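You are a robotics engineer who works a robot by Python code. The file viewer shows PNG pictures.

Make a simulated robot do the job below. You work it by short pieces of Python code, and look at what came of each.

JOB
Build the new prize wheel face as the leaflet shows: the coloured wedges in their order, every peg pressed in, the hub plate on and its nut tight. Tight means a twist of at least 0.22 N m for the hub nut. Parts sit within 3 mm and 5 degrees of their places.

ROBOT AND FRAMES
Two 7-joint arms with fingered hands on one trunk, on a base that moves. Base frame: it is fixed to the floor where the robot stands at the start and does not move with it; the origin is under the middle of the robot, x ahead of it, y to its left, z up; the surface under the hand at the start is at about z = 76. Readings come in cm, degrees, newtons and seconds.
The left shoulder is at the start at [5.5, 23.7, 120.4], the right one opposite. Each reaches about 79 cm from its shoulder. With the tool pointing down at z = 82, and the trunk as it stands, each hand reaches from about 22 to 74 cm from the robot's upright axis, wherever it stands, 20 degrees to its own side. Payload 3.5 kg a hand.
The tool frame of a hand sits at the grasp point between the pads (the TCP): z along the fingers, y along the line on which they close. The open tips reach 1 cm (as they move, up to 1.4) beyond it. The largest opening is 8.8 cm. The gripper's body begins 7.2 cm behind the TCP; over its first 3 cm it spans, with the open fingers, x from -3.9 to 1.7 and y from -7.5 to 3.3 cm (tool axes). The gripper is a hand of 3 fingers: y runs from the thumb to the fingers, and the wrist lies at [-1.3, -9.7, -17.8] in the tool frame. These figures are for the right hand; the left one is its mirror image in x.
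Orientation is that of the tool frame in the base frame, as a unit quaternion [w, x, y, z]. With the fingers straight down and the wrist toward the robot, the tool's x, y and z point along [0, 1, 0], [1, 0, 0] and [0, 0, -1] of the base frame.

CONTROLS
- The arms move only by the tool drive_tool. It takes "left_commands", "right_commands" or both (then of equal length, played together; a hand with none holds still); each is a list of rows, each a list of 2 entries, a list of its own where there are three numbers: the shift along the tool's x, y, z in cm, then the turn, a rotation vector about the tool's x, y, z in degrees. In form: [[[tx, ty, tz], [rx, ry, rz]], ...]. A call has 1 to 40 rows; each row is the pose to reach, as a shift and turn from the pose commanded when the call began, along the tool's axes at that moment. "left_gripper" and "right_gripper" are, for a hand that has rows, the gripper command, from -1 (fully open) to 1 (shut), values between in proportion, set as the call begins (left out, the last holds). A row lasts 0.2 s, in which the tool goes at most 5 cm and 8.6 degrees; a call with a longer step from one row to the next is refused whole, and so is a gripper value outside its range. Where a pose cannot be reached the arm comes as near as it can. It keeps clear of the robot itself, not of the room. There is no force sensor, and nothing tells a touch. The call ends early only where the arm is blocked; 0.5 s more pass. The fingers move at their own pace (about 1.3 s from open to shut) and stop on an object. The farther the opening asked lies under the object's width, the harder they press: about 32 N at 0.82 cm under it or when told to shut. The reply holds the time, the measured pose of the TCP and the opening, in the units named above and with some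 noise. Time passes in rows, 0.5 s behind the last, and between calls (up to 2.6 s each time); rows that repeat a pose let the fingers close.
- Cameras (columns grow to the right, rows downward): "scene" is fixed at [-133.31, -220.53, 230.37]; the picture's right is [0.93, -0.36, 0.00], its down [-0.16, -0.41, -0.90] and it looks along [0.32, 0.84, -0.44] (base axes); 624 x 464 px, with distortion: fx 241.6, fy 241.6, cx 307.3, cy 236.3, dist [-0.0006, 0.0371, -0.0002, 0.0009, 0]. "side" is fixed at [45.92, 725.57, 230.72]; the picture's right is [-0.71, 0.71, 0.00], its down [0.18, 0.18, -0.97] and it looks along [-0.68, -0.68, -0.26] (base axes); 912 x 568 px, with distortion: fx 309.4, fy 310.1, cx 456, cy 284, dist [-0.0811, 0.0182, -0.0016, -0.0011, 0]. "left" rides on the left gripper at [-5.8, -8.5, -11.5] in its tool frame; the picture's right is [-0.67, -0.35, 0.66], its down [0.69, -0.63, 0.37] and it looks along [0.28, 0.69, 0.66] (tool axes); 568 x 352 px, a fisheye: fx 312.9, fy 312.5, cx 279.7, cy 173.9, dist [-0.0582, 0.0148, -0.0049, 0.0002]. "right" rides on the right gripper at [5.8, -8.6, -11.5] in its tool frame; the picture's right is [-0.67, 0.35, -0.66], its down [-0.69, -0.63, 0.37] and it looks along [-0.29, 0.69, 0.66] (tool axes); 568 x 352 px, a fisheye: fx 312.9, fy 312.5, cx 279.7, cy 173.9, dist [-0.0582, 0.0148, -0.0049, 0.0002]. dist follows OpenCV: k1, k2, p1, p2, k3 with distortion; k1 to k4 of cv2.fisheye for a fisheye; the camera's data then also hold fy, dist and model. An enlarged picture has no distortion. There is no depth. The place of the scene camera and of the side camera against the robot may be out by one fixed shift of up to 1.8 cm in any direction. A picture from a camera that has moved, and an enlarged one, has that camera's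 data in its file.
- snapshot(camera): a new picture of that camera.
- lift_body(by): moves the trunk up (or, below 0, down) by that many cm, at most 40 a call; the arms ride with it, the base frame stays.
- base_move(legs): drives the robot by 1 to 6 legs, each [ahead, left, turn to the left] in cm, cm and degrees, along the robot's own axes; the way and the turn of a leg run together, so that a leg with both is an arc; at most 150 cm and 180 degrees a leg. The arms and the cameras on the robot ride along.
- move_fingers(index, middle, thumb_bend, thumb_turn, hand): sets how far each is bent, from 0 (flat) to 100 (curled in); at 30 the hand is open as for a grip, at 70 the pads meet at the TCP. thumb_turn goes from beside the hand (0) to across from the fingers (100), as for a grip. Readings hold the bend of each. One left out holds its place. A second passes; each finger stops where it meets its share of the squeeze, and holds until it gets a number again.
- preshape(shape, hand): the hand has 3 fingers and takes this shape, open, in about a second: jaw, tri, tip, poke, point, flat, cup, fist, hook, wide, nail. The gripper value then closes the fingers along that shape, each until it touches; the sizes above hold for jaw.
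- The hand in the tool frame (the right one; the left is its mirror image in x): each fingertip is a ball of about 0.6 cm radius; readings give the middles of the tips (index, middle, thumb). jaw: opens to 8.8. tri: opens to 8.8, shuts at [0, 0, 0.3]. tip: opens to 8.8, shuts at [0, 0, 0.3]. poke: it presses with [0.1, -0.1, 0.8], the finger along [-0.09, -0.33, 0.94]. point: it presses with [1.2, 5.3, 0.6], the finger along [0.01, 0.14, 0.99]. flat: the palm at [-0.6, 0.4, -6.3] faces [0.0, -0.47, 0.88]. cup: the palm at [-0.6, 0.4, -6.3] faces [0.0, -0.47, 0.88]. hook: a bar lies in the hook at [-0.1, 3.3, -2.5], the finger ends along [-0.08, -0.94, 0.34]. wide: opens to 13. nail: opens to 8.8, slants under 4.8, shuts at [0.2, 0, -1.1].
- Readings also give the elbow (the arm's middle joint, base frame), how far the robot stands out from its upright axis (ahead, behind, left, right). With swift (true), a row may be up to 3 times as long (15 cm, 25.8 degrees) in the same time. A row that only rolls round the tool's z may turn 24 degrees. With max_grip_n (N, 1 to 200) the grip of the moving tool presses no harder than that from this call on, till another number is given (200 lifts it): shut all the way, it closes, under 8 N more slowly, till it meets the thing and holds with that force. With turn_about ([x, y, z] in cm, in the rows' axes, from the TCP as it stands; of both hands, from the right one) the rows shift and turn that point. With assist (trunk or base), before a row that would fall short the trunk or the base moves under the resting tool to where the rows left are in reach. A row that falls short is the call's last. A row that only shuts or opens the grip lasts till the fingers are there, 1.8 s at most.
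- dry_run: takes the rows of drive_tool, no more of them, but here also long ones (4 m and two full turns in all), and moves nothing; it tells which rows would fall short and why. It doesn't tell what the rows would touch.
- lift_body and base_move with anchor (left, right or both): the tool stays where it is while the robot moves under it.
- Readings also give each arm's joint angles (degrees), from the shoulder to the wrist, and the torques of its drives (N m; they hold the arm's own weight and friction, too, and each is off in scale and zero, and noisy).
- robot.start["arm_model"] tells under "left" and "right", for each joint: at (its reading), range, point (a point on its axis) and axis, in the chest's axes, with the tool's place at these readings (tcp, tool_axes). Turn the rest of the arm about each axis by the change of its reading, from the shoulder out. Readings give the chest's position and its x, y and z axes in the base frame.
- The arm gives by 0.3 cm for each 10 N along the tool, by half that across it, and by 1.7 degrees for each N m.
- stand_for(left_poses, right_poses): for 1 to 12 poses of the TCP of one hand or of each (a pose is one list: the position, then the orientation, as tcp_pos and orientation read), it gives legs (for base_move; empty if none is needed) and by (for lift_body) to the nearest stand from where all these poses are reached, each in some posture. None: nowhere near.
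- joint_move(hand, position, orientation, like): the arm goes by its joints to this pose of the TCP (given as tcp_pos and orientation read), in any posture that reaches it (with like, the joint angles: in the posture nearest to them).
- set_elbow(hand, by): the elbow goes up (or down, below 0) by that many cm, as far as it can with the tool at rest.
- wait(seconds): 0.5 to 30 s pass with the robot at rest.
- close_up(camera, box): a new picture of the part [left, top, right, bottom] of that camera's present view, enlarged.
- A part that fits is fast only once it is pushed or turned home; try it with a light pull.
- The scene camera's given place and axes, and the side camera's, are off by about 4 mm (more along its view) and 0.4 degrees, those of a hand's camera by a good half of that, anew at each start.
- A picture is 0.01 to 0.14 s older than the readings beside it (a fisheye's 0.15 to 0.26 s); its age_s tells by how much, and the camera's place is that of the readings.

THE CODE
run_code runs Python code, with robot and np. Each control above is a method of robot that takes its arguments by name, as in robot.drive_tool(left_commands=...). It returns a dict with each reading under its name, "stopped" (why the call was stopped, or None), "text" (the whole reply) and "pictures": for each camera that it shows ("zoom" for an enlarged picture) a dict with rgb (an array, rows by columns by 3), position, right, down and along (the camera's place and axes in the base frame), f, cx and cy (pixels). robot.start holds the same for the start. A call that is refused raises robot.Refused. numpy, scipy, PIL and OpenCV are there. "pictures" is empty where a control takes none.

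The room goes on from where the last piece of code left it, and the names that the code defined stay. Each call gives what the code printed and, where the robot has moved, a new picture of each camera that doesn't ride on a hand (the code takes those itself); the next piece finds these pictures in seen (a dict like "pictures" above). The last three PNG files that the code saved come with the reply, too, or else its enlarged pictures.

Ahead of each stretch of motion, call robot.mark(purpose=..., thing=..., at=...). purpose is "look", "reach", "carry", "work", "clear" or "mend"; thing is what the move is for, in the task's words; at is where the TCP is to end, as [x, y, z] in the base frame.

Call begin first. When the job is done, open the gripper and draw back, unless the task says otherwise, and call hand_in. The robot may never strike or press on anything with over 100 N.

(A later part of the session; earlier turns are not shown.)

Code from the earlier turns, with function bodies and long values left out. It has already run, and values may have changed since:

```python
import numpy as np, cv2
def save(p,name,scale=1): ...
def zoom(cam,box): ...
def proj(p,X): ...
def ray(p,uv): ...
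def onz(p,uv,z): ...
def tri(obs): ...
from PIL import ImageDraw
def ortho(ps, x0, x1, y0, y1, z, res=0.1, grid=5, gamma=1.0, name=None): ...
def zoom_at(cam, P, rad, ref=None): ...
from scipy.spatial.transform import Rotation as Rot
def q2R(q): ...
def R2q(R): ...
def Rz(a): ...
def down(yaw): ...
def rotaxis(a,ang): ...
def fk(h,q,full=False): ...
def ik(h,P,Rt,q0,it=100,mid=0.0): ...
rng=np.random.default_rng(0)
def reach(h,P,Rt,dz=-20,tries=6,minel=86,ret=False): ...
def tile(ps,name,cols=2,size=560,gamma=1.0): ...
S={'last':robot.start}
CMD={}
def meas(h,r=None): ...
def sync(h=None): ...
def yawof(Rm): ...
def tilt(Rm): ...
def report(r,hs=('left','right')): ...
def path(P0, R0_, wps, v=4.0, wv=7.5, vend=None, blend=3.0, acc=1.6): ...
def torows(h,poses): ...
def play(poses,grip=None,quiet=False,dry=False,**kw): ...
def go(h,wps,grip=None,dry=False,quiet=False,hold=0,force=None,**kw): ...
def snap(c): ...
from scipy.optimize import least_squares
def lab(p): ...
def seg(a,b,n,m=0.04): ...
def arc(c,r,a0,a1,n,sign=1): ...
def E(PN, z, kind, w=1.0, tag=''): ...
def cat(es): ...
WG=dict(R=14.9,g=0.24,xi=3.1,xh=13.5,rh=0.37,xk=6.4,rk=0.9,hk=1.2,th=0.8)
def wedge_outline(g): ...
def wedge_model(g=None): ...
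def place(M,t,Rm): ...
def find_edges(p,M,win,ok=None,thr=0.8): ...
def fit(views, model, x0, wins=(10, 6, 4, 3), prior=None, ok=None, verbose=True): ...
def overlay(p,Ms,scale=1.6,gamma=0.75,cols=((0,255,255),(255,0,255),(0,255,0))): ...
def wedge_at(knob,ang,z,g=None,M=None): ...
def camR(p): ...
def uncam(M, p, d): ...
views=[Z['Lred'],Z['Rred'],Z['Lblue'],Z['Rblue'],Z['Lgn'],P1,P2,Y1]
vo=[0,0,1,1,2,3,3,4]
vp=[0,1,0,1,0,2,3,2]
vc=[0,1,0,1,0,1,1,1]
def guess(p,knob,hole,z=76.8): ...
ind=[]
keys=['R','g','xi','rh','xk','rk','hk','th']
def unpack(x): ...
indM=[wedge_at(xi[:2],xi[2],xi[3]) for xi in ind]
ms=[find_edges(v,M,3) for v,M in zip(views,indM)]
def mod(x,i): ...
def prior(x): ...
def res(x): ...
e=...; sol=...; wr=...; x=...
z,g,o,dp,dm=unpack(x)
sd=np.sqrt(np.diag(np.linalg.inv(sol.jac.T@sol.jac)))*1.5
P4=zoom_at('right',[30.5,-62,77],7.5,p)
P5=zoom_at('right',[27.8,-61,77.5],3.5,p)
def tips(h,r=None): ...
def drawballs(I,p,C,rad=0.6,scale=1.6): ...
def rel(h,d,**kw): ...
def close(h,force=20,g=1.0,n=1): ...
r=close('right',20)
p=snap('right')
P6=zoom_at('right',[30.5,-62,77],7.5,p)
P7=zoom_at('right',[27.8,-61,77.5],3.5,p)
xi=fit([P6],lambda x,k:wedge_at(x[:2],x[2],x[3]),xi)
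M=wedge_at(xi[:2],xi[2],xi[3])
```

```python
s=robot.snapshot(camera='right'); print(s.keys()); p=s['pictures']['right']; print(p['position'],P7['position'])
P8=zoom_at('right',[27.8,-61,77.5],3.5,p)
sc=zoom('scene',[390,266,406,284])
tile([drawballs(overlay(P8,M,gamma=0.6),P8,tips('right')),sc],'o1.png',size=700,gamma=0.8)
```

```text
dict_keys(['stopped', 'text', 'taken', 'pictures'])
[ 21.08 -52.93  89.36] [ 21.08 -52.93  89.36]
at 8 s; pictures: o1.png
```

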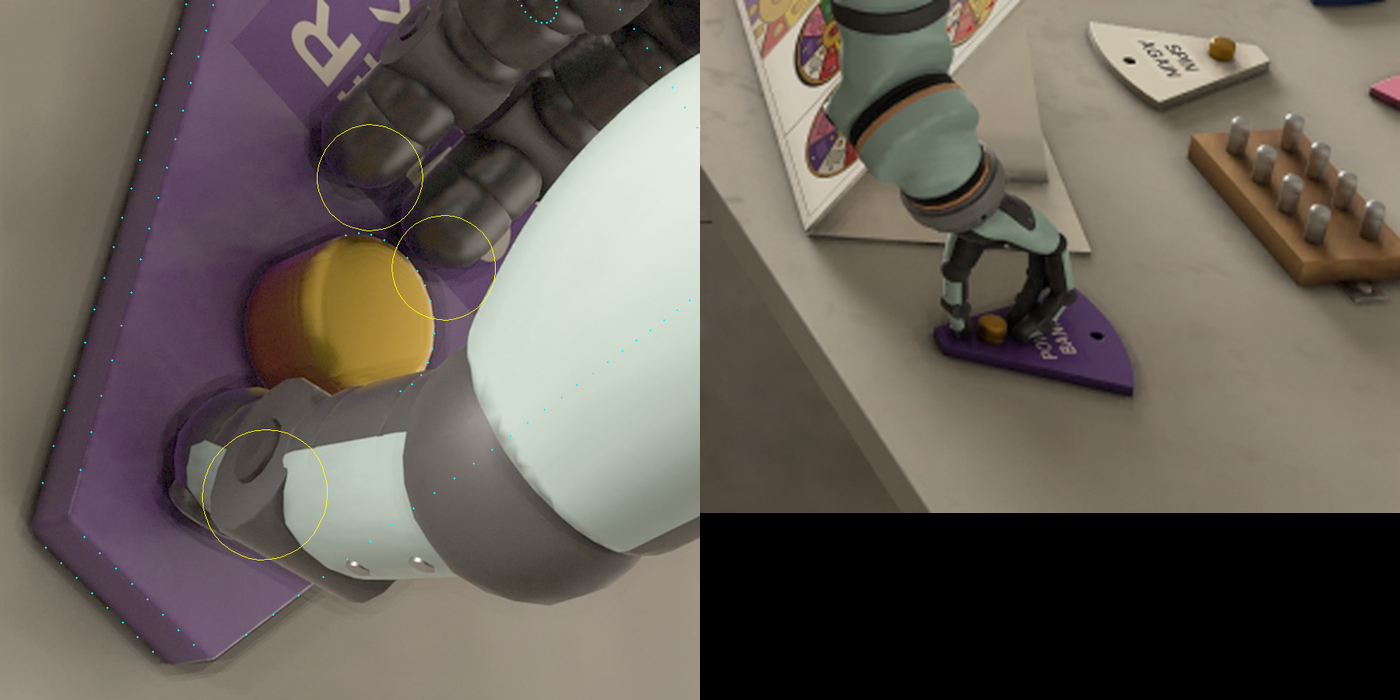

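```python
r=rel('right',[0,0,0.4],grip=1.0,force=20,hold=3)
print(r['right_fingertips'],r['right_bend'],r['right_joint torques'])
p=snap('right'); P6=zoom_at('right',[30.5,-62,77],7.5,p); P7=zoom_at('right',[27.8,-61,77.5],3.5,p)
xi=fit([P6],lambda x,k:wedge_at(x[:2],x[2],x[3]),xi); print(xi)
M=wedge_at(xi[:2],xi[2],xi[3])
sc=zoom('scene',[391,270,403,282])
tile([drawballs(overlay(P7,M,gamma=0.6),P7,tips('right')),sc],'o1.png',size=700)
```

```text
right tcp [ 27.73 -60.89  78.06] yaw -15.1 tilt [0.09 0.07] | meas-cmd [-0.13  0.11  0.23] [ 0.07 -0.09 -0.11] | w 0.95 elbow [11.25, -53.41, 123.43]
t 9.1 stopped None base [-0.05, -0.26, -0.1]
[[0.58, 0.67, 0.27], [-1.03, 1.1, 0.28], [-0.01, -1.1, 0.22]] [70.0, 65.0, 65.0, 100.0] [4.67, 8.75, 1.09, -0.99, 0.0, 0.3, -0.18]
fit n [104] median |e| px 0.26 in 1px 0.90
[ 27.69 -60.93 -20.38  76.98]
at 9 s; pictures: scene, side, o1.png
```

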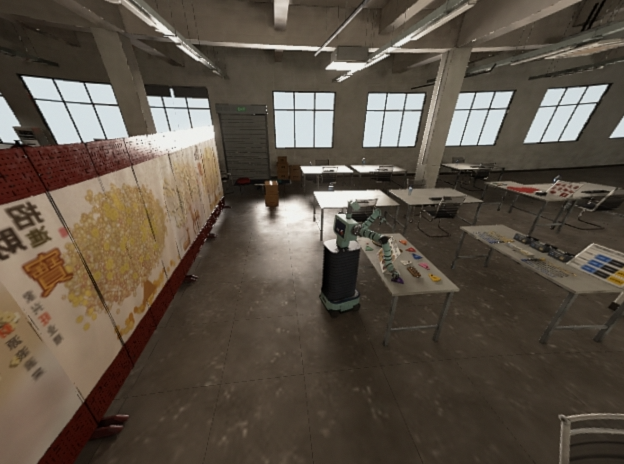

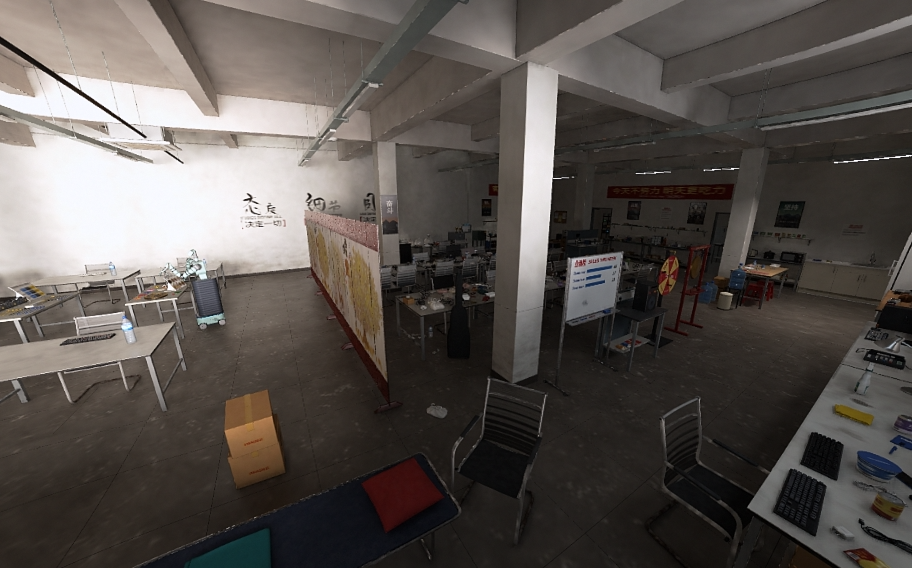

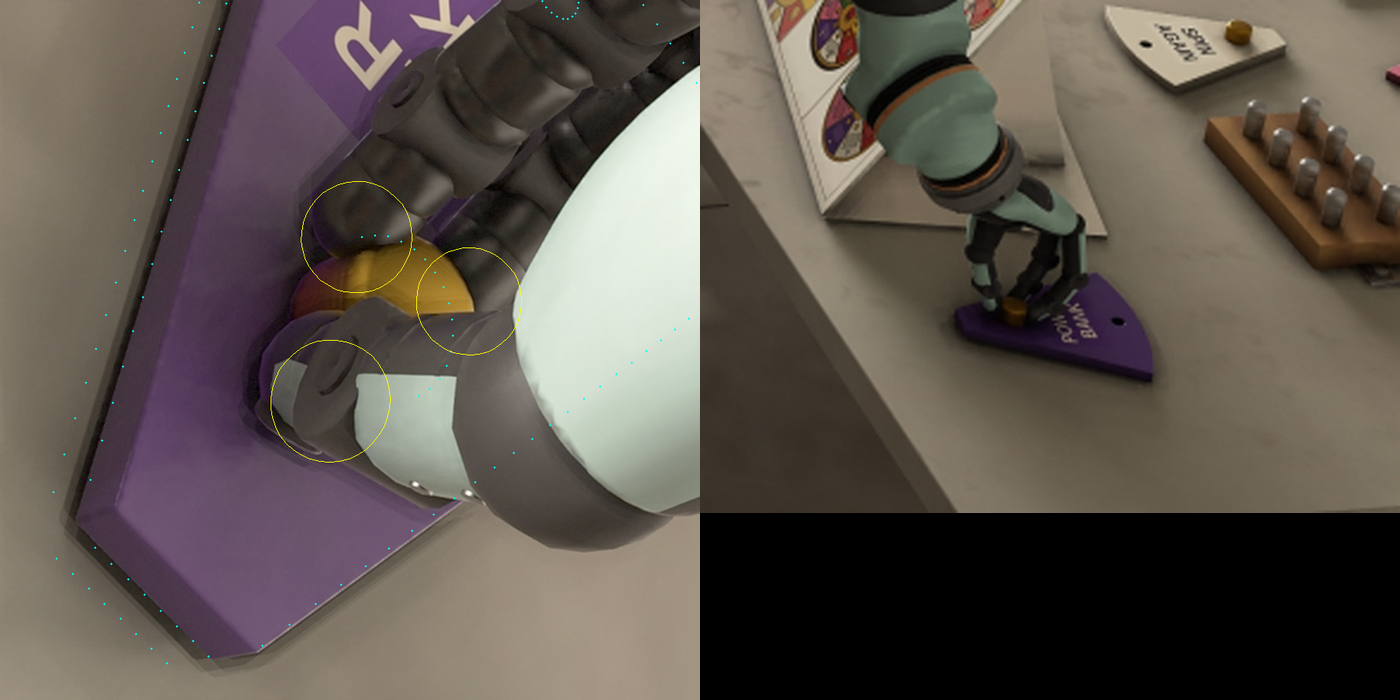

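```python
def wedge6(x,g=None):
    g=g or WG; Rm=Rot.from_rotvec(np.radians([x[4],x[5],0])).as_matrix()@Rz(x[2]); return place(wedge_model(g),np.array([x[0],x[1],x[3]])-Rm@[g['xk'],0,0],Rm)
P7g=P7; P6g=P6
xg=fit([P6],lambda x,k:wedge_at(x[:2],x[2],76.67),[27.75,-61.25,-20.4],wins=(16,10,6,4,3)); print('on table',xg)
Pg,Rg=meas('right')
robot.mark(purpose='carry',thing='purple wedge',at=[27.7,-61,83])
r=rel('right',[0,0,5],v=1.5)
print(r['right_fingertips'],r['right_bend'])
p=snap('right'); P9=zoom_at('right',meas('right')[0]+[2.7,-1,-0.8],7.5,p)
d=meas('right')[0]-Pg
x6=fit([P9],lambda x,k:wedge6(x),[xg[0]+d[0],xg[1]+d[1],xg[2],76.67+d[2],0,0],wins=(16,10,6,4,3)); print(x6, d)
sc=zoom('scene',[389,264,405,282])
tile([overlay(P6,wedge_at(xg[:2],xg[2],76.67)),overlay(P9,wedge6(x6)),sc],'o1.png',size=600,cols=3)
```

```text
fit n [112] median |e| px 0.18 in 1px 0.98
on table [ 28.01 -61.44 -21.1 ]
right tcp [ 27.68 -60.82  83.19] yaw -15.1 tilt [0.09 0.07] | meas-cmd [-0.18  0.18  0.36] [ 0.07 -0.09 -0.11] | w 0.39 elbow [7.09, -53.39, 127.13]
t 10.4 stopped None base [-0.05, -0.26, -0.1]
[[0.3, 0.51, 0.29], [-0.91, 0.31, 0.06], [0.04, -0.27, 0.02]] [71.0, 72.0, 69.0, 100.0]
fit n [40] median |e| px 0.50 in 1px 0.78
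[ 27.8  -61.22 -19.48  82.15 -11.18   5.53] [-0.05  0.07  5.13]
at 10 s; pictures: scene, side, o1.png
```

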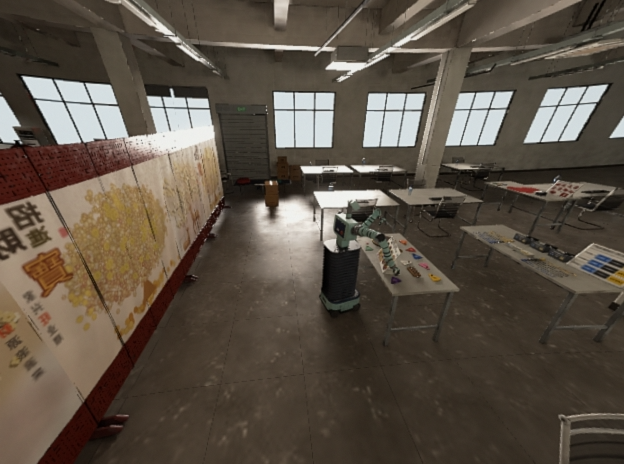

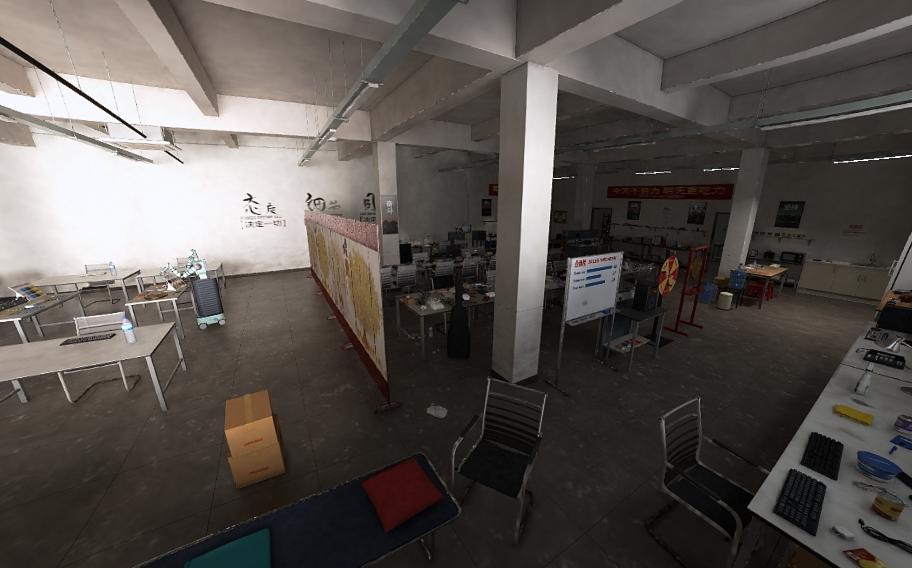

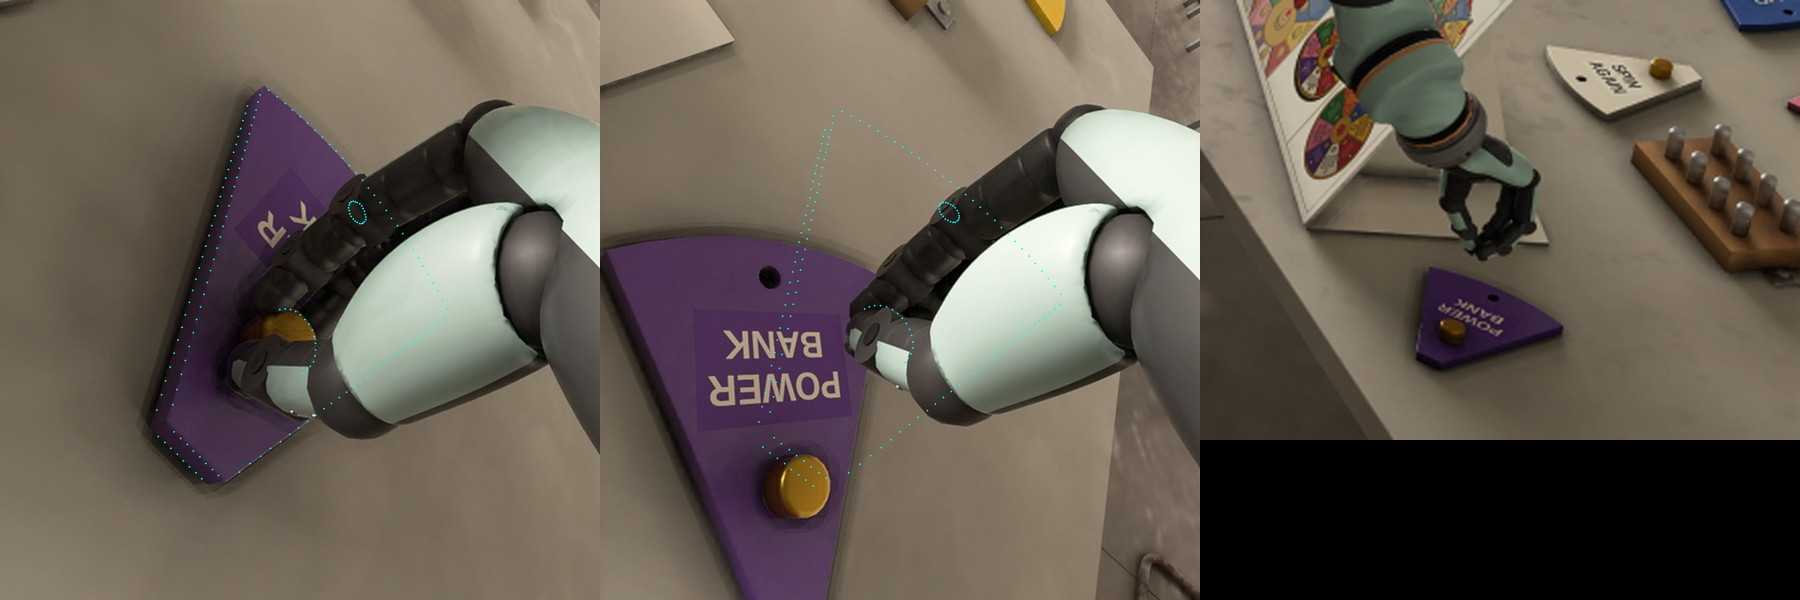

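```python
g0=guess(P9,((805-600)*568/600,484*568/600),((769-600)*568/600,277*568/600),76.67); print(g0)
p=snap('right'); Q1=zoom_at('right',[g0[0]+3,g0[1]+1.5,77],8,p)
xp=fit([Q1],lambda x,k:wedge_at(x[:2],x[2],x[3]),g0+[76.67],wins=(14,10,6,4,3)); print(xp)
H0=zoom_at('right',meas('right')[0],2.5,p)
robot.mark(purpose='mend',thing='purple wedge',at=[float(xp[0]),float(xp[1]),78])
r=robot.preshape(shape='nail',hand='right'); S['last']=r; report(r,['right']); print(r['right_fingertips'],r['right_bend'])
yw=float(xp[2])
r=go('right',[([xp[0],xp[1],81],down(yw))],dry=True)
tile([overlay(Q1,wedge_at(xp[:2],xp[2],xp[3])),H0],'o1.png',size=700,gamma=0.8)
```

```text
[np.float64(25.17962419533835), np.float64(-62.99046832307736), np.float64(24.47221260034111)]
fit n [147] median |e| px 0.16 in 1px 0.98
[ 25.13 -62.94  24.44  76.82]
right tcp [ 27.68 -60.81  83.14] yaw -15.1 tilt [0.02 0.16] | meas-cmd [-0.18  0.19  0.31] [ 0.16 -0.02 -0.11] | w 7.78 elbow [7.09, -53.39, 127.13]
t 11.3 stopped None base [-0.05, -0.26, -0.1]
[[0.05, 4.73, 0.18], [-0.82, -0.32, -3.73], [0.02, -4.82, 0.16]] [33.0, 91.0, 33.0, 98.0]
7 rows: every row is in reach
right fingertips at the last pose, as now bent (base frame): [[29.5, -60.8, 81.0], [25.1, -63.7, 85.1], [20.5, -64.9, 81.1]]
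at 12 s; pictures: scene, side, o1.png
```

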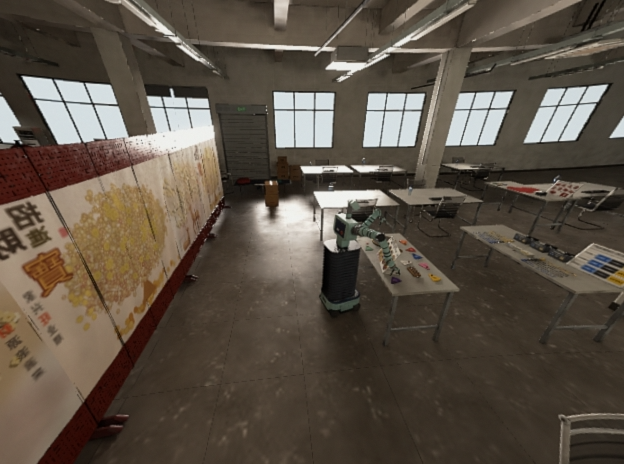

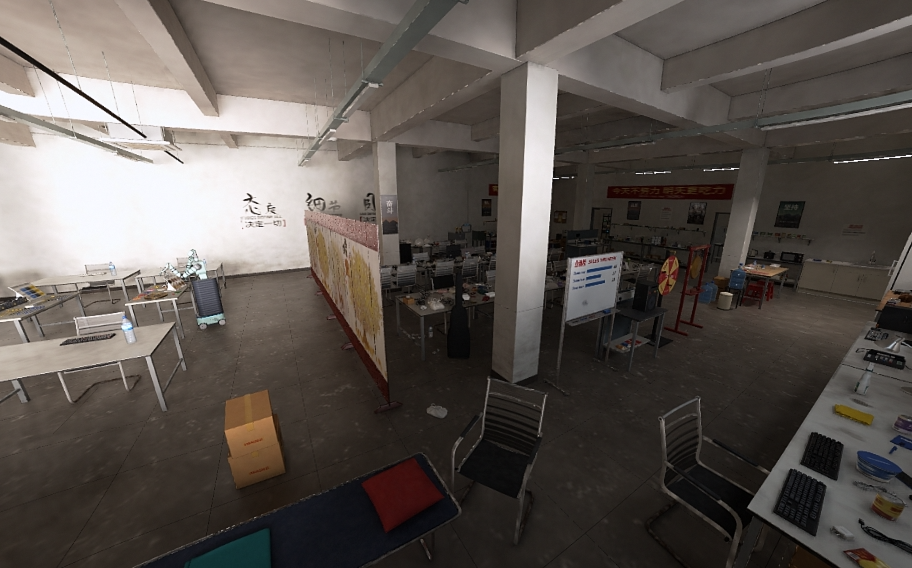

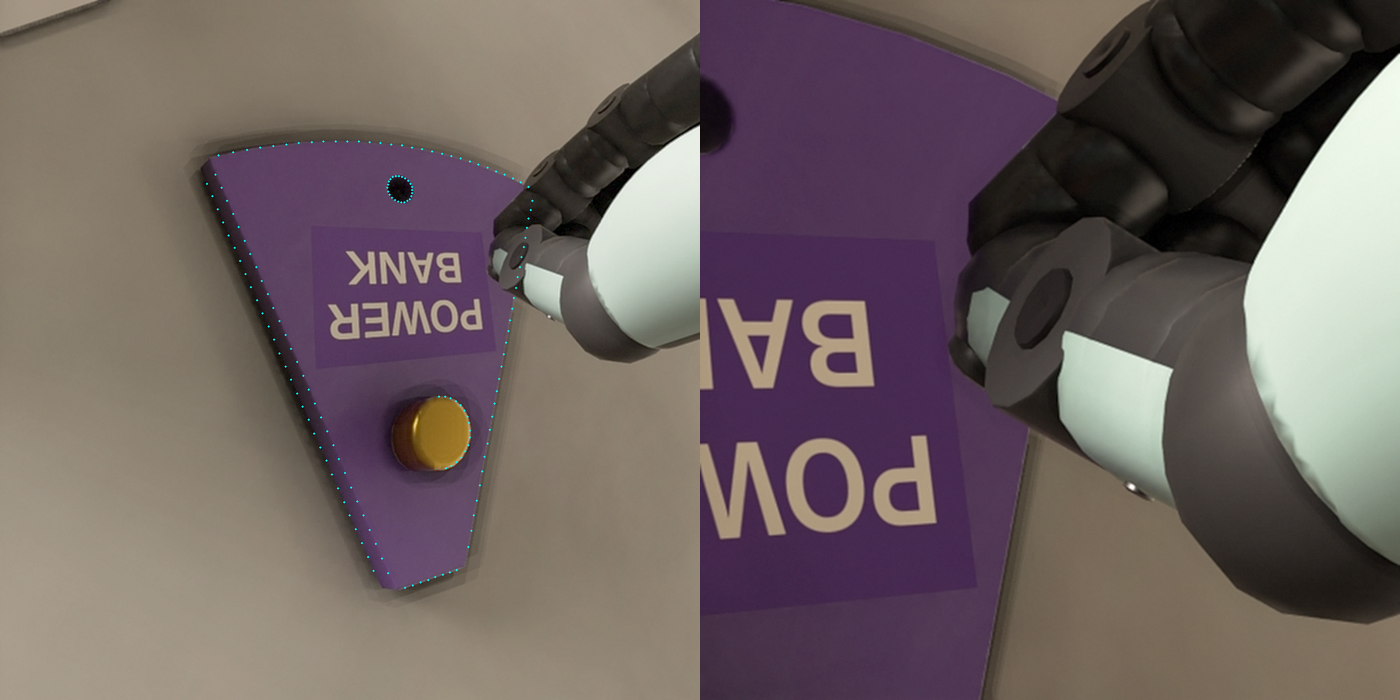

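```python
r=go('right',[([25.3,-63.1,79.6],down(yw))],grip=0.34)
print(r['right_fingertips'],r['right_bend'],r['right_joint angles'])
p=snap('right'); Q2=zoom_at('right',[27.5,-61.7,77],7.5,p); H1=zoom_at('right',meas('right')[0]+[0,0,-0.7],3.5,p)
xp=fit([Q2],lambda x,k:wedge_at(x[:2],x[2],x[3]),xp); print(xp)
M=wedge_at(xp[:2],xp[2],xp[3])
sc=zoom('scene',[390,270,402,282])
tile([overlay(Q2,M),drawballs(overlay(H1,M,gamma=0.6),H1,tips('right')),sc],'o1.png',size=600,cols=3)
```

```text
right tcp [ 25.32 -62.98  79.85] yaw 24.1 tilt [-0.1   0.06] | meas-cmd [0.02 0.12 0.25] [ 0.06  0.1  -0.36] | w 2.94 elbow [10.33, -53.85, 122.22]
t 16.6 stopped None base [-0.05, -0.26, -0.1]
[[0.09, 2.12, -1.09], [-0.78, -0.27, -4.05], [0.07, -2.06, -1.19]] [67.0, 93.0, 50.0, 100.0] [48.9, 96.5, -123.1, 73.0, 28.3, 50.8, 28.5]
fit n [144] median |e| px 0.19 in 1px 0.95
[ 25.17 -62.86  24.21  76.81]
at 17 s; pictures: scene, side, o1.png
```

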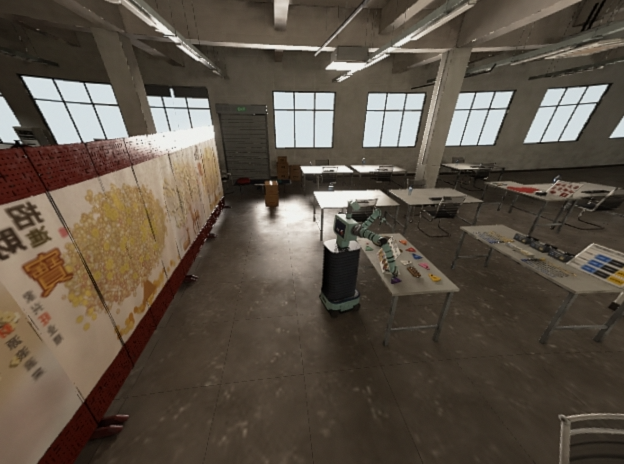

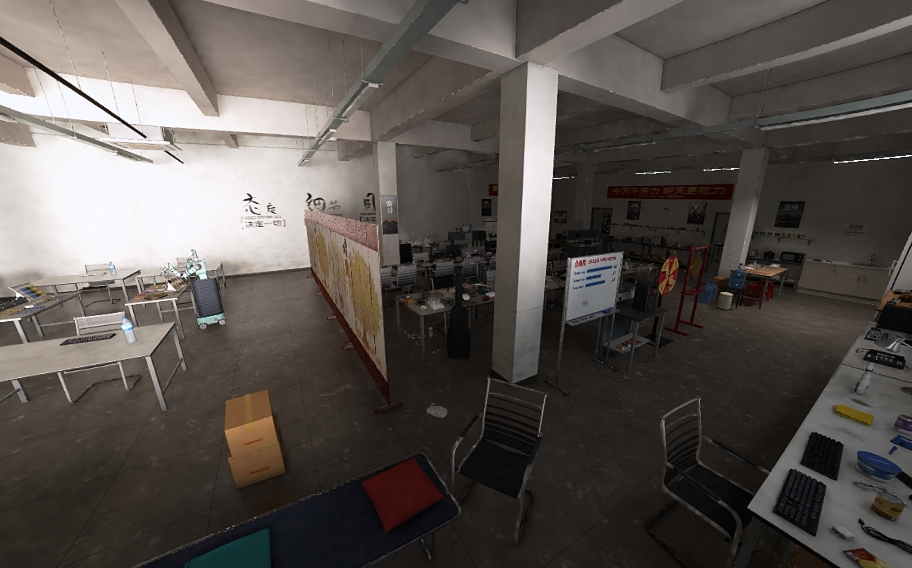

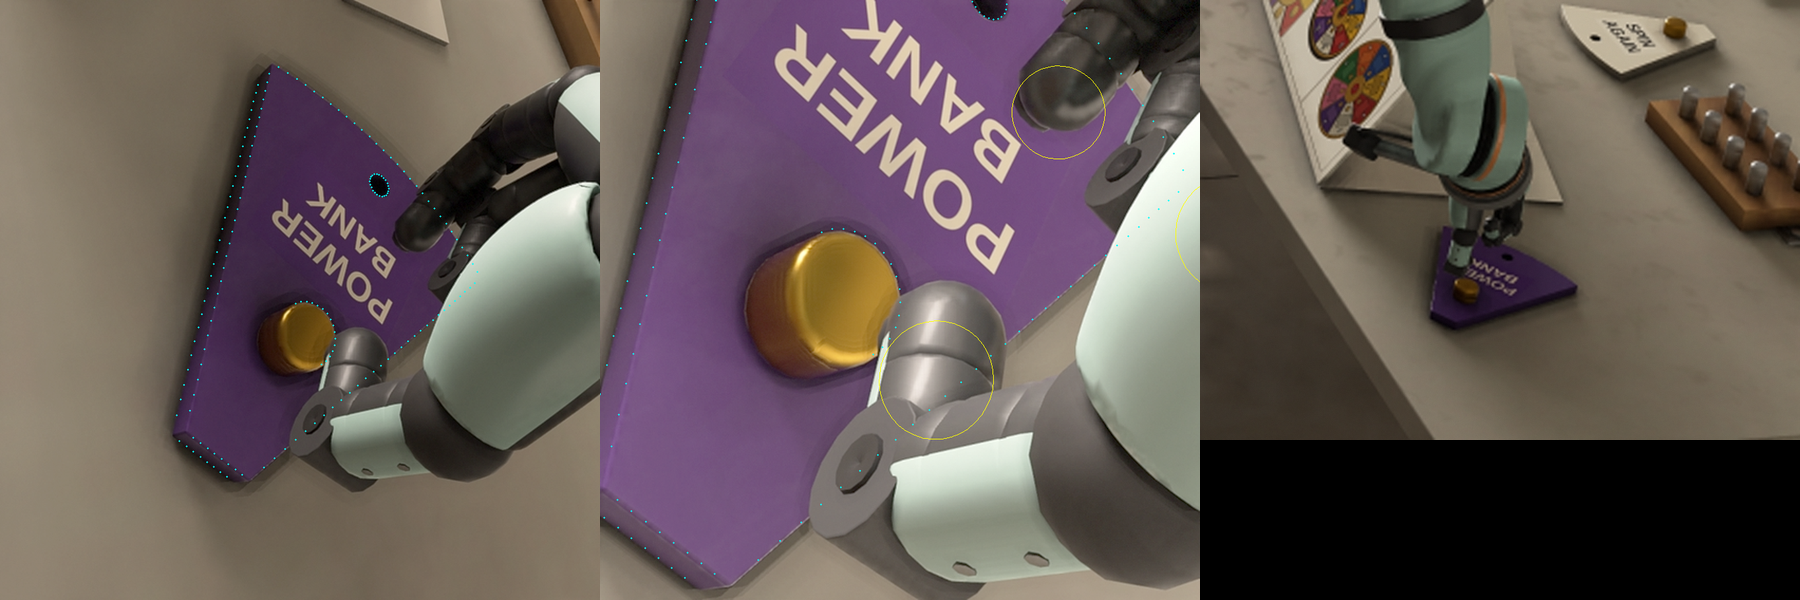

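```python
def intool(h,P,r=None):
    T,Rm=meas(h,r); return (np.asarray(P,float)-T)@Rm
r=rel('right',[-0.31,-0.27,-3.45],v=1.5,vend=0.5)
print(r['right_fingertips'],r['right_bend'],r['right_joint torques'])
p=snap('right'); Q2=zoom_at('right',[27.5,-61.7,77],7.5,p); H1=zoom_at('right',meas('right')[0]+[0,0,0.7],3.5,p)
xp=fit([Q2],lambda x,k:wedge_at(x[:2],x[2],x[3]),xp); print(xp,'knob foot in tool',intool('right',[xp[0],xp[1],xp[3]]))
M=wedge_at(xp[:2],xp[2],xp[3])
sc=zoom('scene',[390,270,402,282])
tile([overlay(Q2,M),drawballs(overlay(H1,M,gamma=0.6),H1,tips('right')),sc],'o1.png',size=600,cols=3)
```

```text
right tcp [ 25.   -63.25  76.37] yaw 24.1 tilt [0. 0.] | meas-cmd [0.01 0.12 0.22] [ 0.    0.   -0.36] | w 2.94 elbow [11.49, -53.71, 118.39]
t 17.6 stopped None base [-0.05, -0.26, -0.1]
[[0.09, 2.12, -1.09], [-0.78, -0.27, -4.05], [0.07, -2.06, -1.19]] [67.0, 93.0, 50.0, 100.0] [3.59, 11.46, 0.34, -1.84, 0.04, 0.1, -0.18]
fit n [108] median |e| px 0.41 in 1px 0.90
[ 24.86 -62.74  24.33  77.02] knob foot in tool [ 0.53  0.08 -0.65]
at 18 s; pictures: scene, side, o1.png
```

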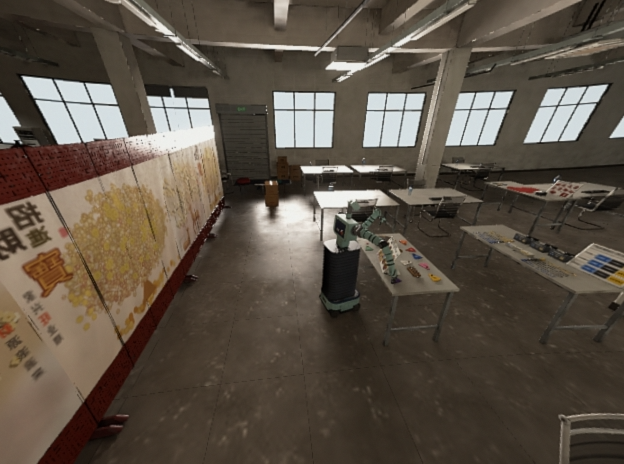

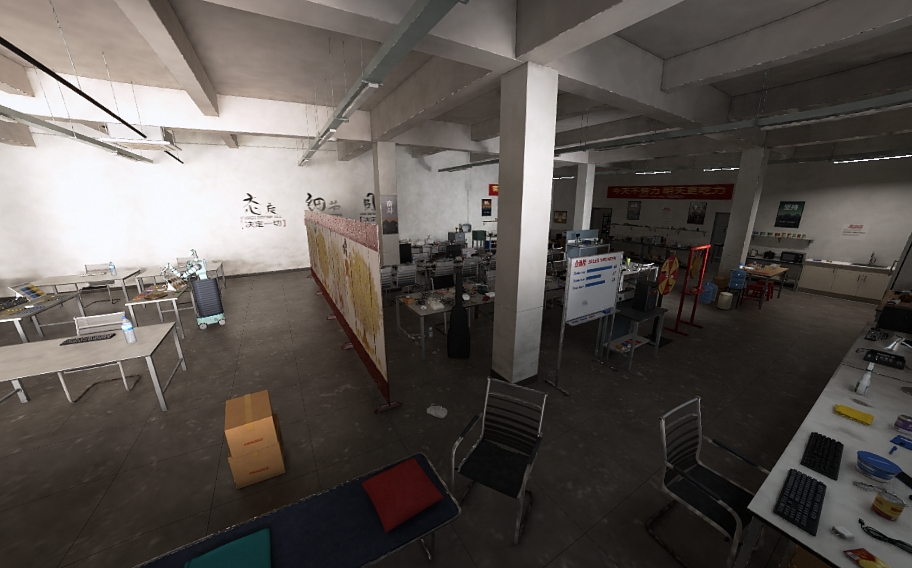

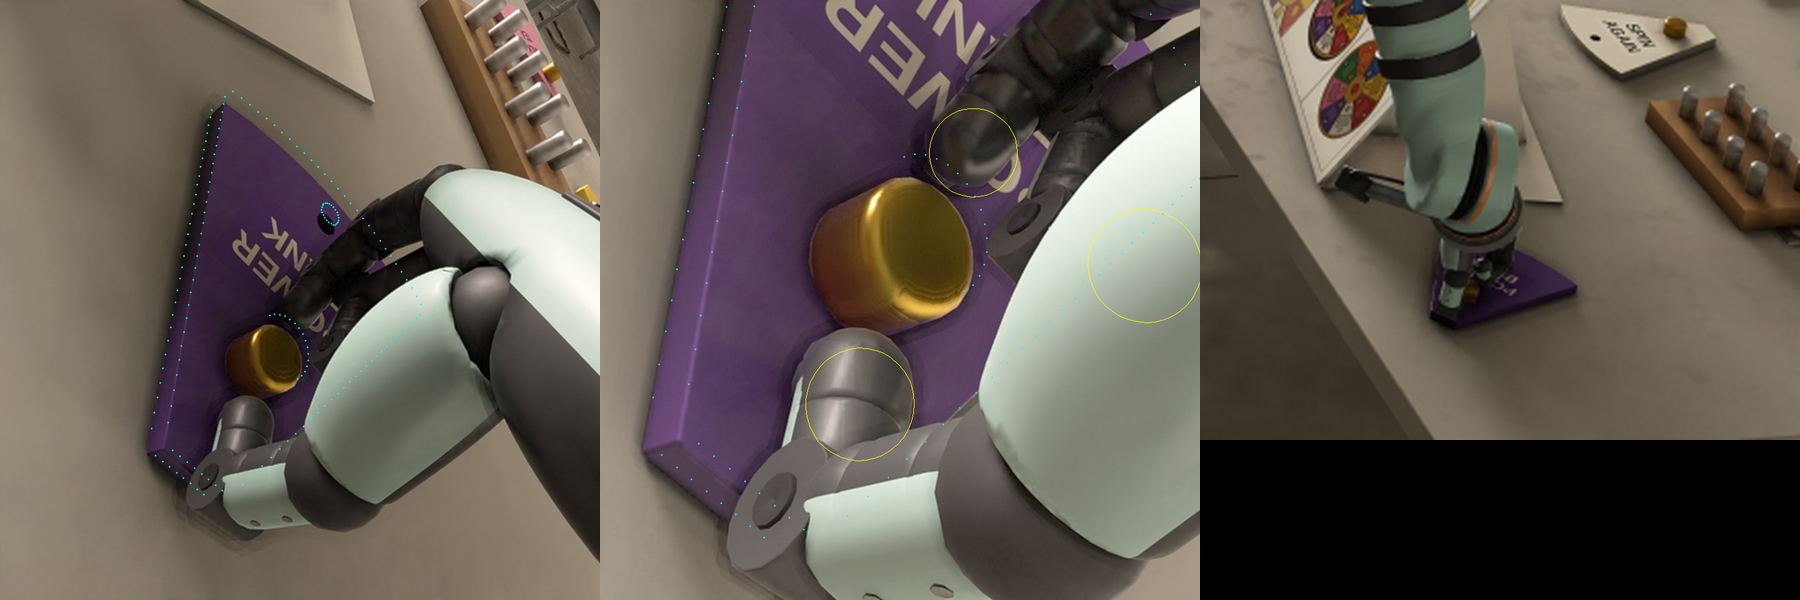

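```python
print('cam in tool',intool('right',p['position']),np.round(camR(p).T@meas('right')[1],3),p['age_s'],Q2['age_s'])
p2=snap('right'); Q3=zoom_at('right',[27.5,-61.7,77],7.5,p2); print(p2['position'],p['position'],np.abs(Q3['rgb'].astype(int)-Q2['rgb']).mean())
g0=guess(Q2,(277*568/600,357*568/600),(326*568/600,223*568/600),76.8); print(g0)
for q in(Q2,Q3):
    x=fit([q],lambda x,k:wedge_at(x[:2],x[2],x[3]),g0+[76.8],wins=(12,8,6,4,3)); print(x,'knob foot in tool',intool('right',[x[0],x[1],x[3]]))
M=wedge_at(x[:2],x[2],x[3])
tile([overlay(Q3,M),overlay(Q2,wedge_at([25.17,-62.86],24.2,76.81))],'o1.png',size=700)
print(S['last']['text'])
```

```text
cam in tool [  5.68  -8.58 -11.46] [[-0.67  0.35 -0.66]
 [-0.69 -0.63  0.37]
 [-0.28  0.7   0.66]] 0.197 0.197
[ 14.85 -61.56  87.83] [ 14.85 -61.56  87.83] 1.9621623520465516
[np.float64(24.70751212659374), np.float64(-62.90095947079932), np.float64(23.874059354599144)]
fit n [145] median |e| px 0.14 in 1px 0.92
[ 25.07 -62.92  24.16  76.48] knob foot in tool [ 0.27  0.2  -0.11]
fit n [147] median |e| px 0.18 in 1px 0.94
[ 25.05 -62.93  24.23  76.5 ] knob foot in tool [ 0.27  0.17 -0.13]
time_s: 17.6
left_tcp_pos: [54.68, 2.55, 109.31]
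left_orientation: [-0.001, 0.707, 0.707, 0.001]
left_grip_width: 8.76
left_shape: jaw
left_bend: [30.0, 30.0, 30.0, 97.0]
left_fingertips: [[-0.47, 4.95, 0.17], [0.91, 5.06, 0.31], [0.01, -5.03, 0.1]]
left_joint angles: [62.7, -13.1, 0.1, 93.5, 42.0, -146.8, 74.2]
left_joint torques: [12.85, 0.43, -0.77, 2.25, -0.04, 0.09, -0.18]
left_elbow: [28.3, 12.03, 104.9]
right_tcp_pos: [25.0, -63.25, 76.37]
right_orientation: [0.0, 0.544, 0.839, 0.0]
right_grip_width: 2.94
right_shape: nail
right_bend: [67.0, 93.0, 50.0, 100.0]
right_fingertips: [[0.09, 2.12, -1.09], [-0.78, -0.27, -4.05], [0.07, -2.06, -1.19]]
right_joint angles: [42.3, 89.7, -121.1, 66.1, 33.2, 54.0, 24.5]
right_joint torques: [3.59, 11.46, 0.34, -1.84, 0.04, 0.1, -0.18]
right_elbow: [11.49, -53.71, 118.39]
right joints allow a turn about the tool's z of: [80.0, -60.0]
trunk travel left (down, up): [-27.3, 18.1]
robot x, y, heading: [-0.05, -0.26, -0.1]
stands out: [61.1, 23.0, 31.5, 74.6]
chest position: [-0.02, -0.34, 119.83]
chest axes: [[0.9959, 0.0002, -0.0905], [0.0, 1.0, 0.0024], [0.0905, -0.0024, 0.9959]]
at 18 s; pictures: o1.png
```

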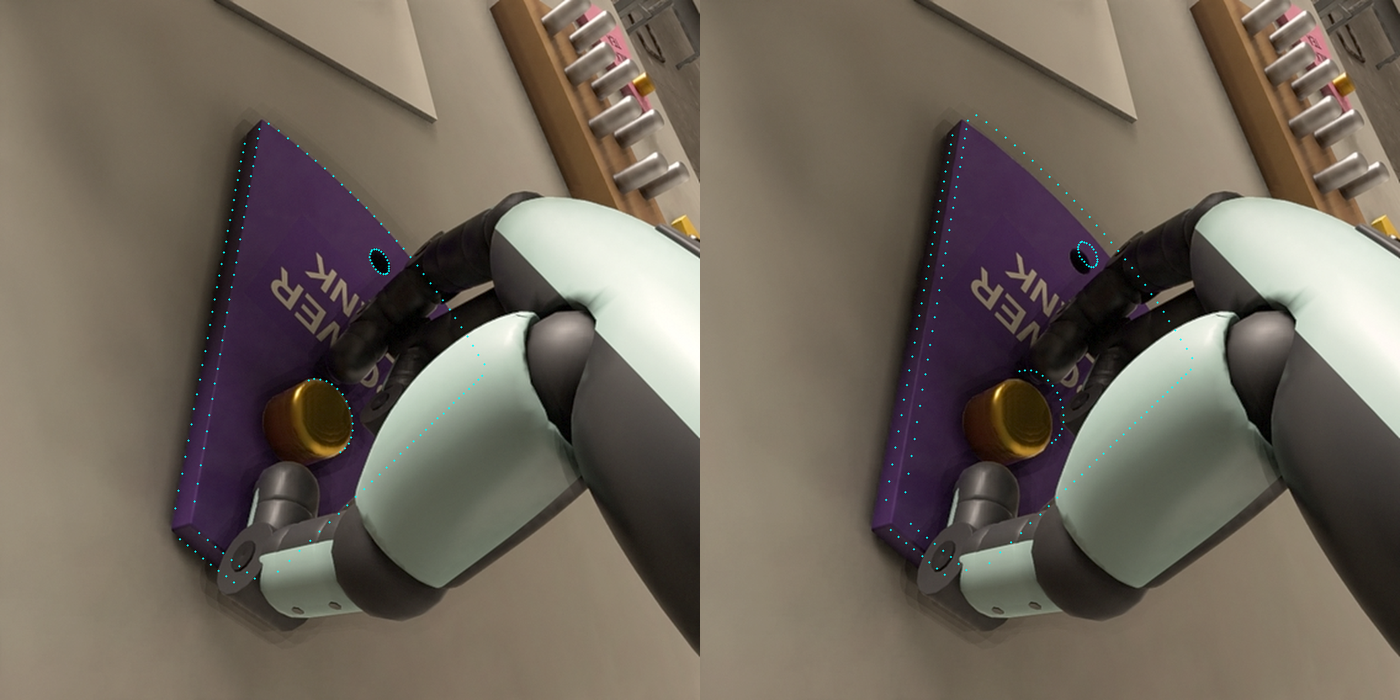

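```python
r=rel('right',[0,0,-0.12],grip=1.0,force=8,hold=5)
print(r['right_fingertips'],r['right_bend'],r['right_joint torques'])
p=snap('right'); Q2=zoom_at('right',[27.5,-61.7,77],7.5,p); H1=zoom_at('right',meas('right')[0]+[0,0,0.7],3.5,p)
print('cam in tool',intool('right',p['position']))
xp=fit([Q2],lambda x,k:wedge_at(x[:2],x[2],x[3]),[25.15,-62.9,24.2,76.8],wins=(16,10,6,4,3)); print(xp,'knob foot in tool',intool('right',[xp[0],xp[1],xp[3]]))
M=wedge_at(xp[:2],xp[2],xp[3])
tile([overlay(Q2,M),drawballs(overlay(H1,M,gamma=0.6),H1,tips('right'))],'o1.png',size=600,cols=2)
```

```text
right tcp [ 24.99 -63.26  76.33] yaw 24.1 tilt [0. 0.] | meas-cmd [-0.    0.11  0.3 ] [ 0.    0.   -0.36] | w 1.33 elbow [11.51, -53.6, 118.67]
t 19.3 stopped None base [-0.05, -0.26, -0.1]
[[0.34, 0.95, -1.14], [-0.65, -0.28, -4.18], [0.24, -1.73, -1.28]] [74.0, 95.0, 50.0, 100.0] [3.92, 10.78, 0.49, -2.14, 0.12, 0.14, -0.18]
cam in tool [  5.69  -8.59 -11.46]
fit n [116] median |e| px 0.37 in 1px 0.86
[ 24.61 -62.79  24.44  77.05] knob foot in tool [ 0.59 -0.15 -0.72]
at 19 s; pictures: scene, side, o1.png
```

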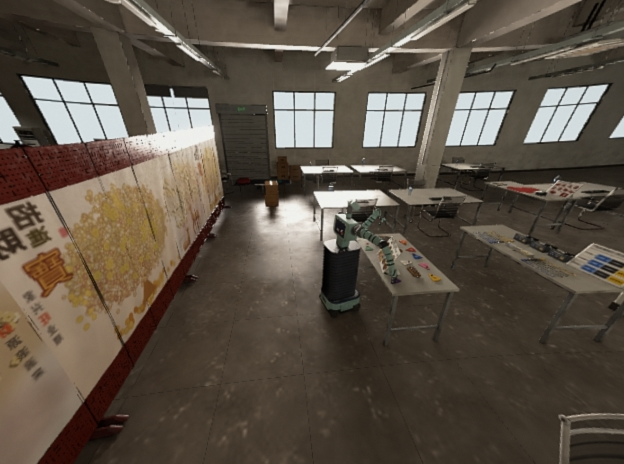

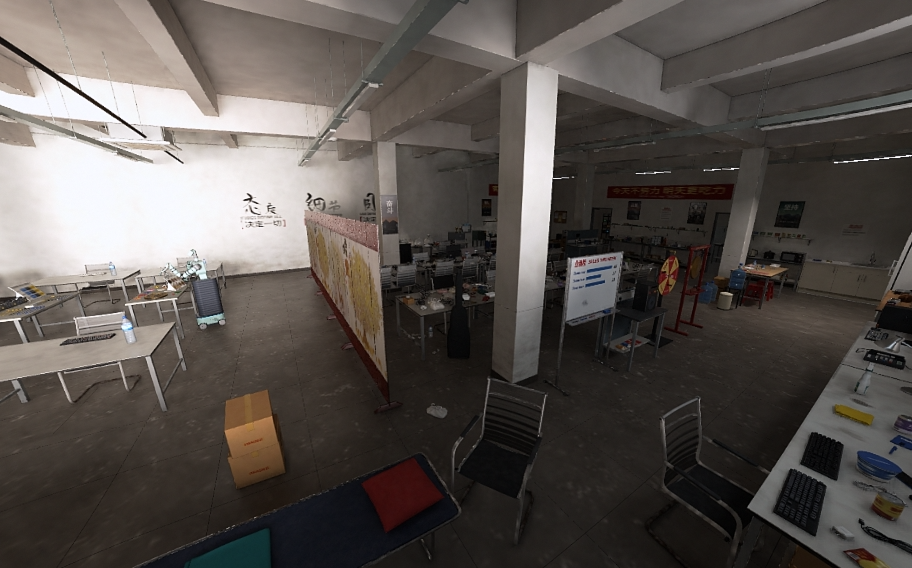

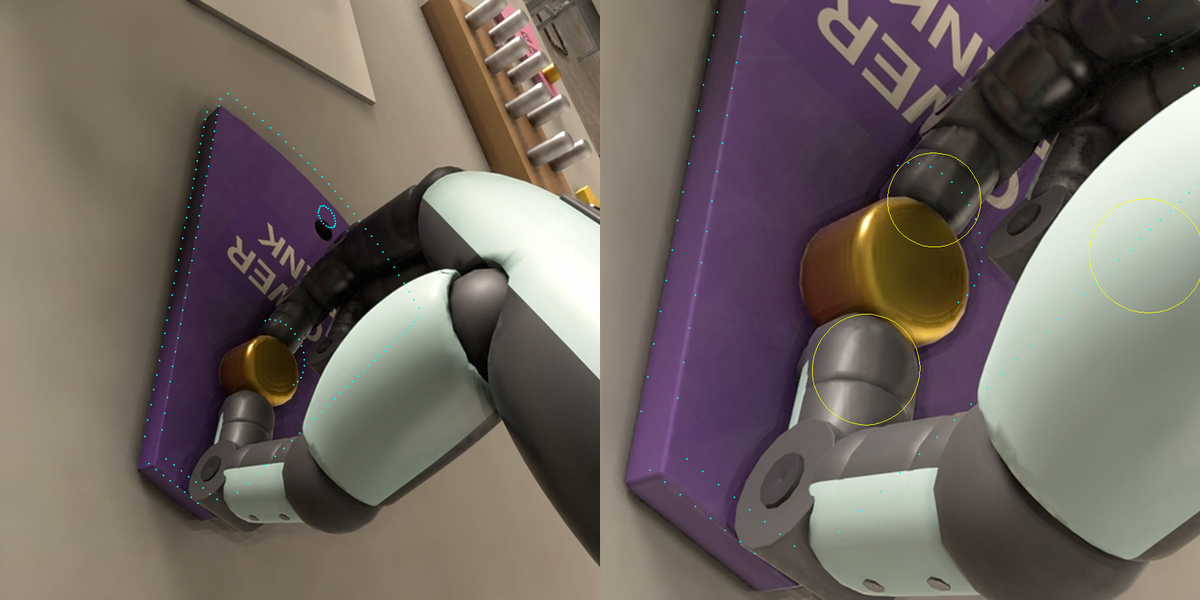

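```python
def stens(p):
    if 'st' not in p:
        Lb=cv2.GaussianBlur(lab(p),(0,0),0.8); gx=cv2.Sobel(Lb,cv2.CV_32F,1,0)/8; gy=cv2.Sobel(Lb,cv2.CV_32F,0,1)/8
        p['st']=np.stack([cv2.GaussianBlur((a*b).sum(2),(0,0),1.2) for a,b in((gx,gx),(gx,gy),(gy,gy))],-1)
    return p['st']
def geom2d(p,M):
    P,N=M['P'],M['N']; facing=((p['position']-P)*N).sum(1)>0
    use=(M['kind']=='top')|((M['kind']=='sil')&~facing)|((M['kind']=='foot')&facing)
    uv=proj(p,P); t=proj(p,P+0.02*np.cross(M['U'],N))-uv; t/=np.linalg.norm(t,axis=1,keepdims=True)+1e-12
    return use&((P-p['position'])@p['along']>1),uv,np.stack([t[:,1],-t[:,0]],-1)
def escore(p,uv,n,w):
    S_=stens(p); h,w_=S_.shape[:2]; ii=np.round(uv).astype(int); ins=(ii[...,0]>=0)&(ii[...,0]<w_)&(ii[...,1]>=0)&(ii[...,1]<h)
    T=S_[np.clip(ii[...,1],0,h-1),np.clip(ii[...,0],0,w_-1)]
    a=T[...,0]*n[:,0]**2+2*T[...,1]*n[:,0]*n[:,1]+T[...,2]*n[:,1]**2; tr=T[...,0]+T[...,2]
    g=np.sqrt(np.maximum(a-4*(tr-a),0)); return (np.tanh(g/1.5)*ins*w).sum(-1)
def search(views,model,x0,rad,n=6000,top=4,prior=None,wins=(5,3,3),verbose=True):
    x0=np.array(x0,float); rad=np.array(rad,float); lin=[]
    for i,p in enumerate(views):
        M=model(x0,i); use,uv,nn=geom2d(p,M)
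        J=np.stack([(proj(p,model(x0+0.05*np.eye(len(x0))[k],i)['P'])-uv)/0.05 for k in range(len(x0))],-1)
        lin.append((p,uv[use],nn[use],J[use],M['w'][use]))
    sc=lambda D:sum(escore(p,uv+np.einsum('pak,nk->npa',J,D),nn,w) for p,uv,nn,J,w in lin)
    D=rng.uniform(-1,1,(n,len(x0)))*rad; D[0]=0; s=sc(D)
    for f in(0.25,0.12,0.06):
        b=D[np.argsort(-s)[:40]]; D=np.r_[b,np.repeat(b,60,0)+rng.normal(0,1,(2400,len(x0)))*rad*f]; s=sc(D)
    best=None; seen_=[]
    for j in np.argsort(-s):
        if any(np.abs((D[j]-d)/(rad+1e-9)).max()<0.15 for d in seen_): continue
        seen_.append(D[j]); x=fit(views,model,x0+D[j],wins=wins,prior=prior,verbose=False); tot=0;nn_=0
        for i,p in enumerate(views):
            M=model(x,i); use,uv,nn=geom2d(p,M); tot+=escore(p,uv[use],nn[use],M['w'][use]); nn_+=M['w'][use].sum()
        if best is None or tot>best[0]: best=(tot,x,nn_)
        if len(seen_)>=top: break
    if verbose: print('score %.0f of %.0f'%(best[0],best[2]),end='; ')
    return fit(views,model,best[1],wins=(3,),prior=prior,verbose=verbose)
w4=lambda x,k:wedge_at(x[:2],x[2],x[3]); w6=lambda x,k:wedge6(x)
xp=search([Q2],w4,[25.0,-62.9,24.2,76.7],[0.8,0.8,4,0.4]); print(xp,'knob foot in tool',intool('right',[xp[0],xp[1],xp[3]]))
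Pg=meas('right')[0]; Qg=Q2
robot.mark(purpose='carry',thing='purple wedge',at=[25,-63,80])
r=rel('right',[0,0,3.2],v=0.8,hold=2)
print(r['right_fingertips'],r['right_bend'])
p=snap('right'); Q4=zoom_at('right',meas('right')[0]+[2.5,1.3,0.6],7.5,p); d=meas('right')[0]-Pg
x6=search([Q4],w6,[xp[0]+d[0],xp[1]+d[1],xp[2],xp[3]+d[2],0,0],[0.4,0.4,3,0.4,6,6]); print(x6,'knob foot in tool',intool('right',x6[[0,1,3]]))
sc=zoom('scene',[390,268,402,280])
tile([overlay(Qg,w4(xp,0)),overlay(Q4,wedge6(x6)),sc],'o1.png',size=600,cols=3)
```

```text
score 97 of 141; fit n [148] median |e| px 0.18 in 1px 0.95
[ 24.58 -63.09  24.23  76.66] knob foot in tool [ 0.32 -0.3  -0.33]
right tcp [ 24.87 -63.2   79.42] yaw 24.1 tilt [-0.06 -0.1 ] | meas-cmd [-0.12  0.17  0.19] [-0.1   0.06 -0.36] | w 1.25 elbow [10.38, -53.6, 121.57]
t 20.7 stopped None base [-0.05, -0.26, -0.1]
[[0.23, 0.96, -1.07], [-0.64, -0.3, -4.88], [0.24, -1.73, -1.28]] [74.0, 100.0, 50.0, 100.0]
score 105 of 141; fit n [161] median |e| px 0.17 in 1px 0.93
[ 24.75 -62.88  23.15  79.58  -0.45   3.43] knob foot in tool [ 0.34  0.02 -0.17]
at 21 s; pictures: scene, side, o1.png
```

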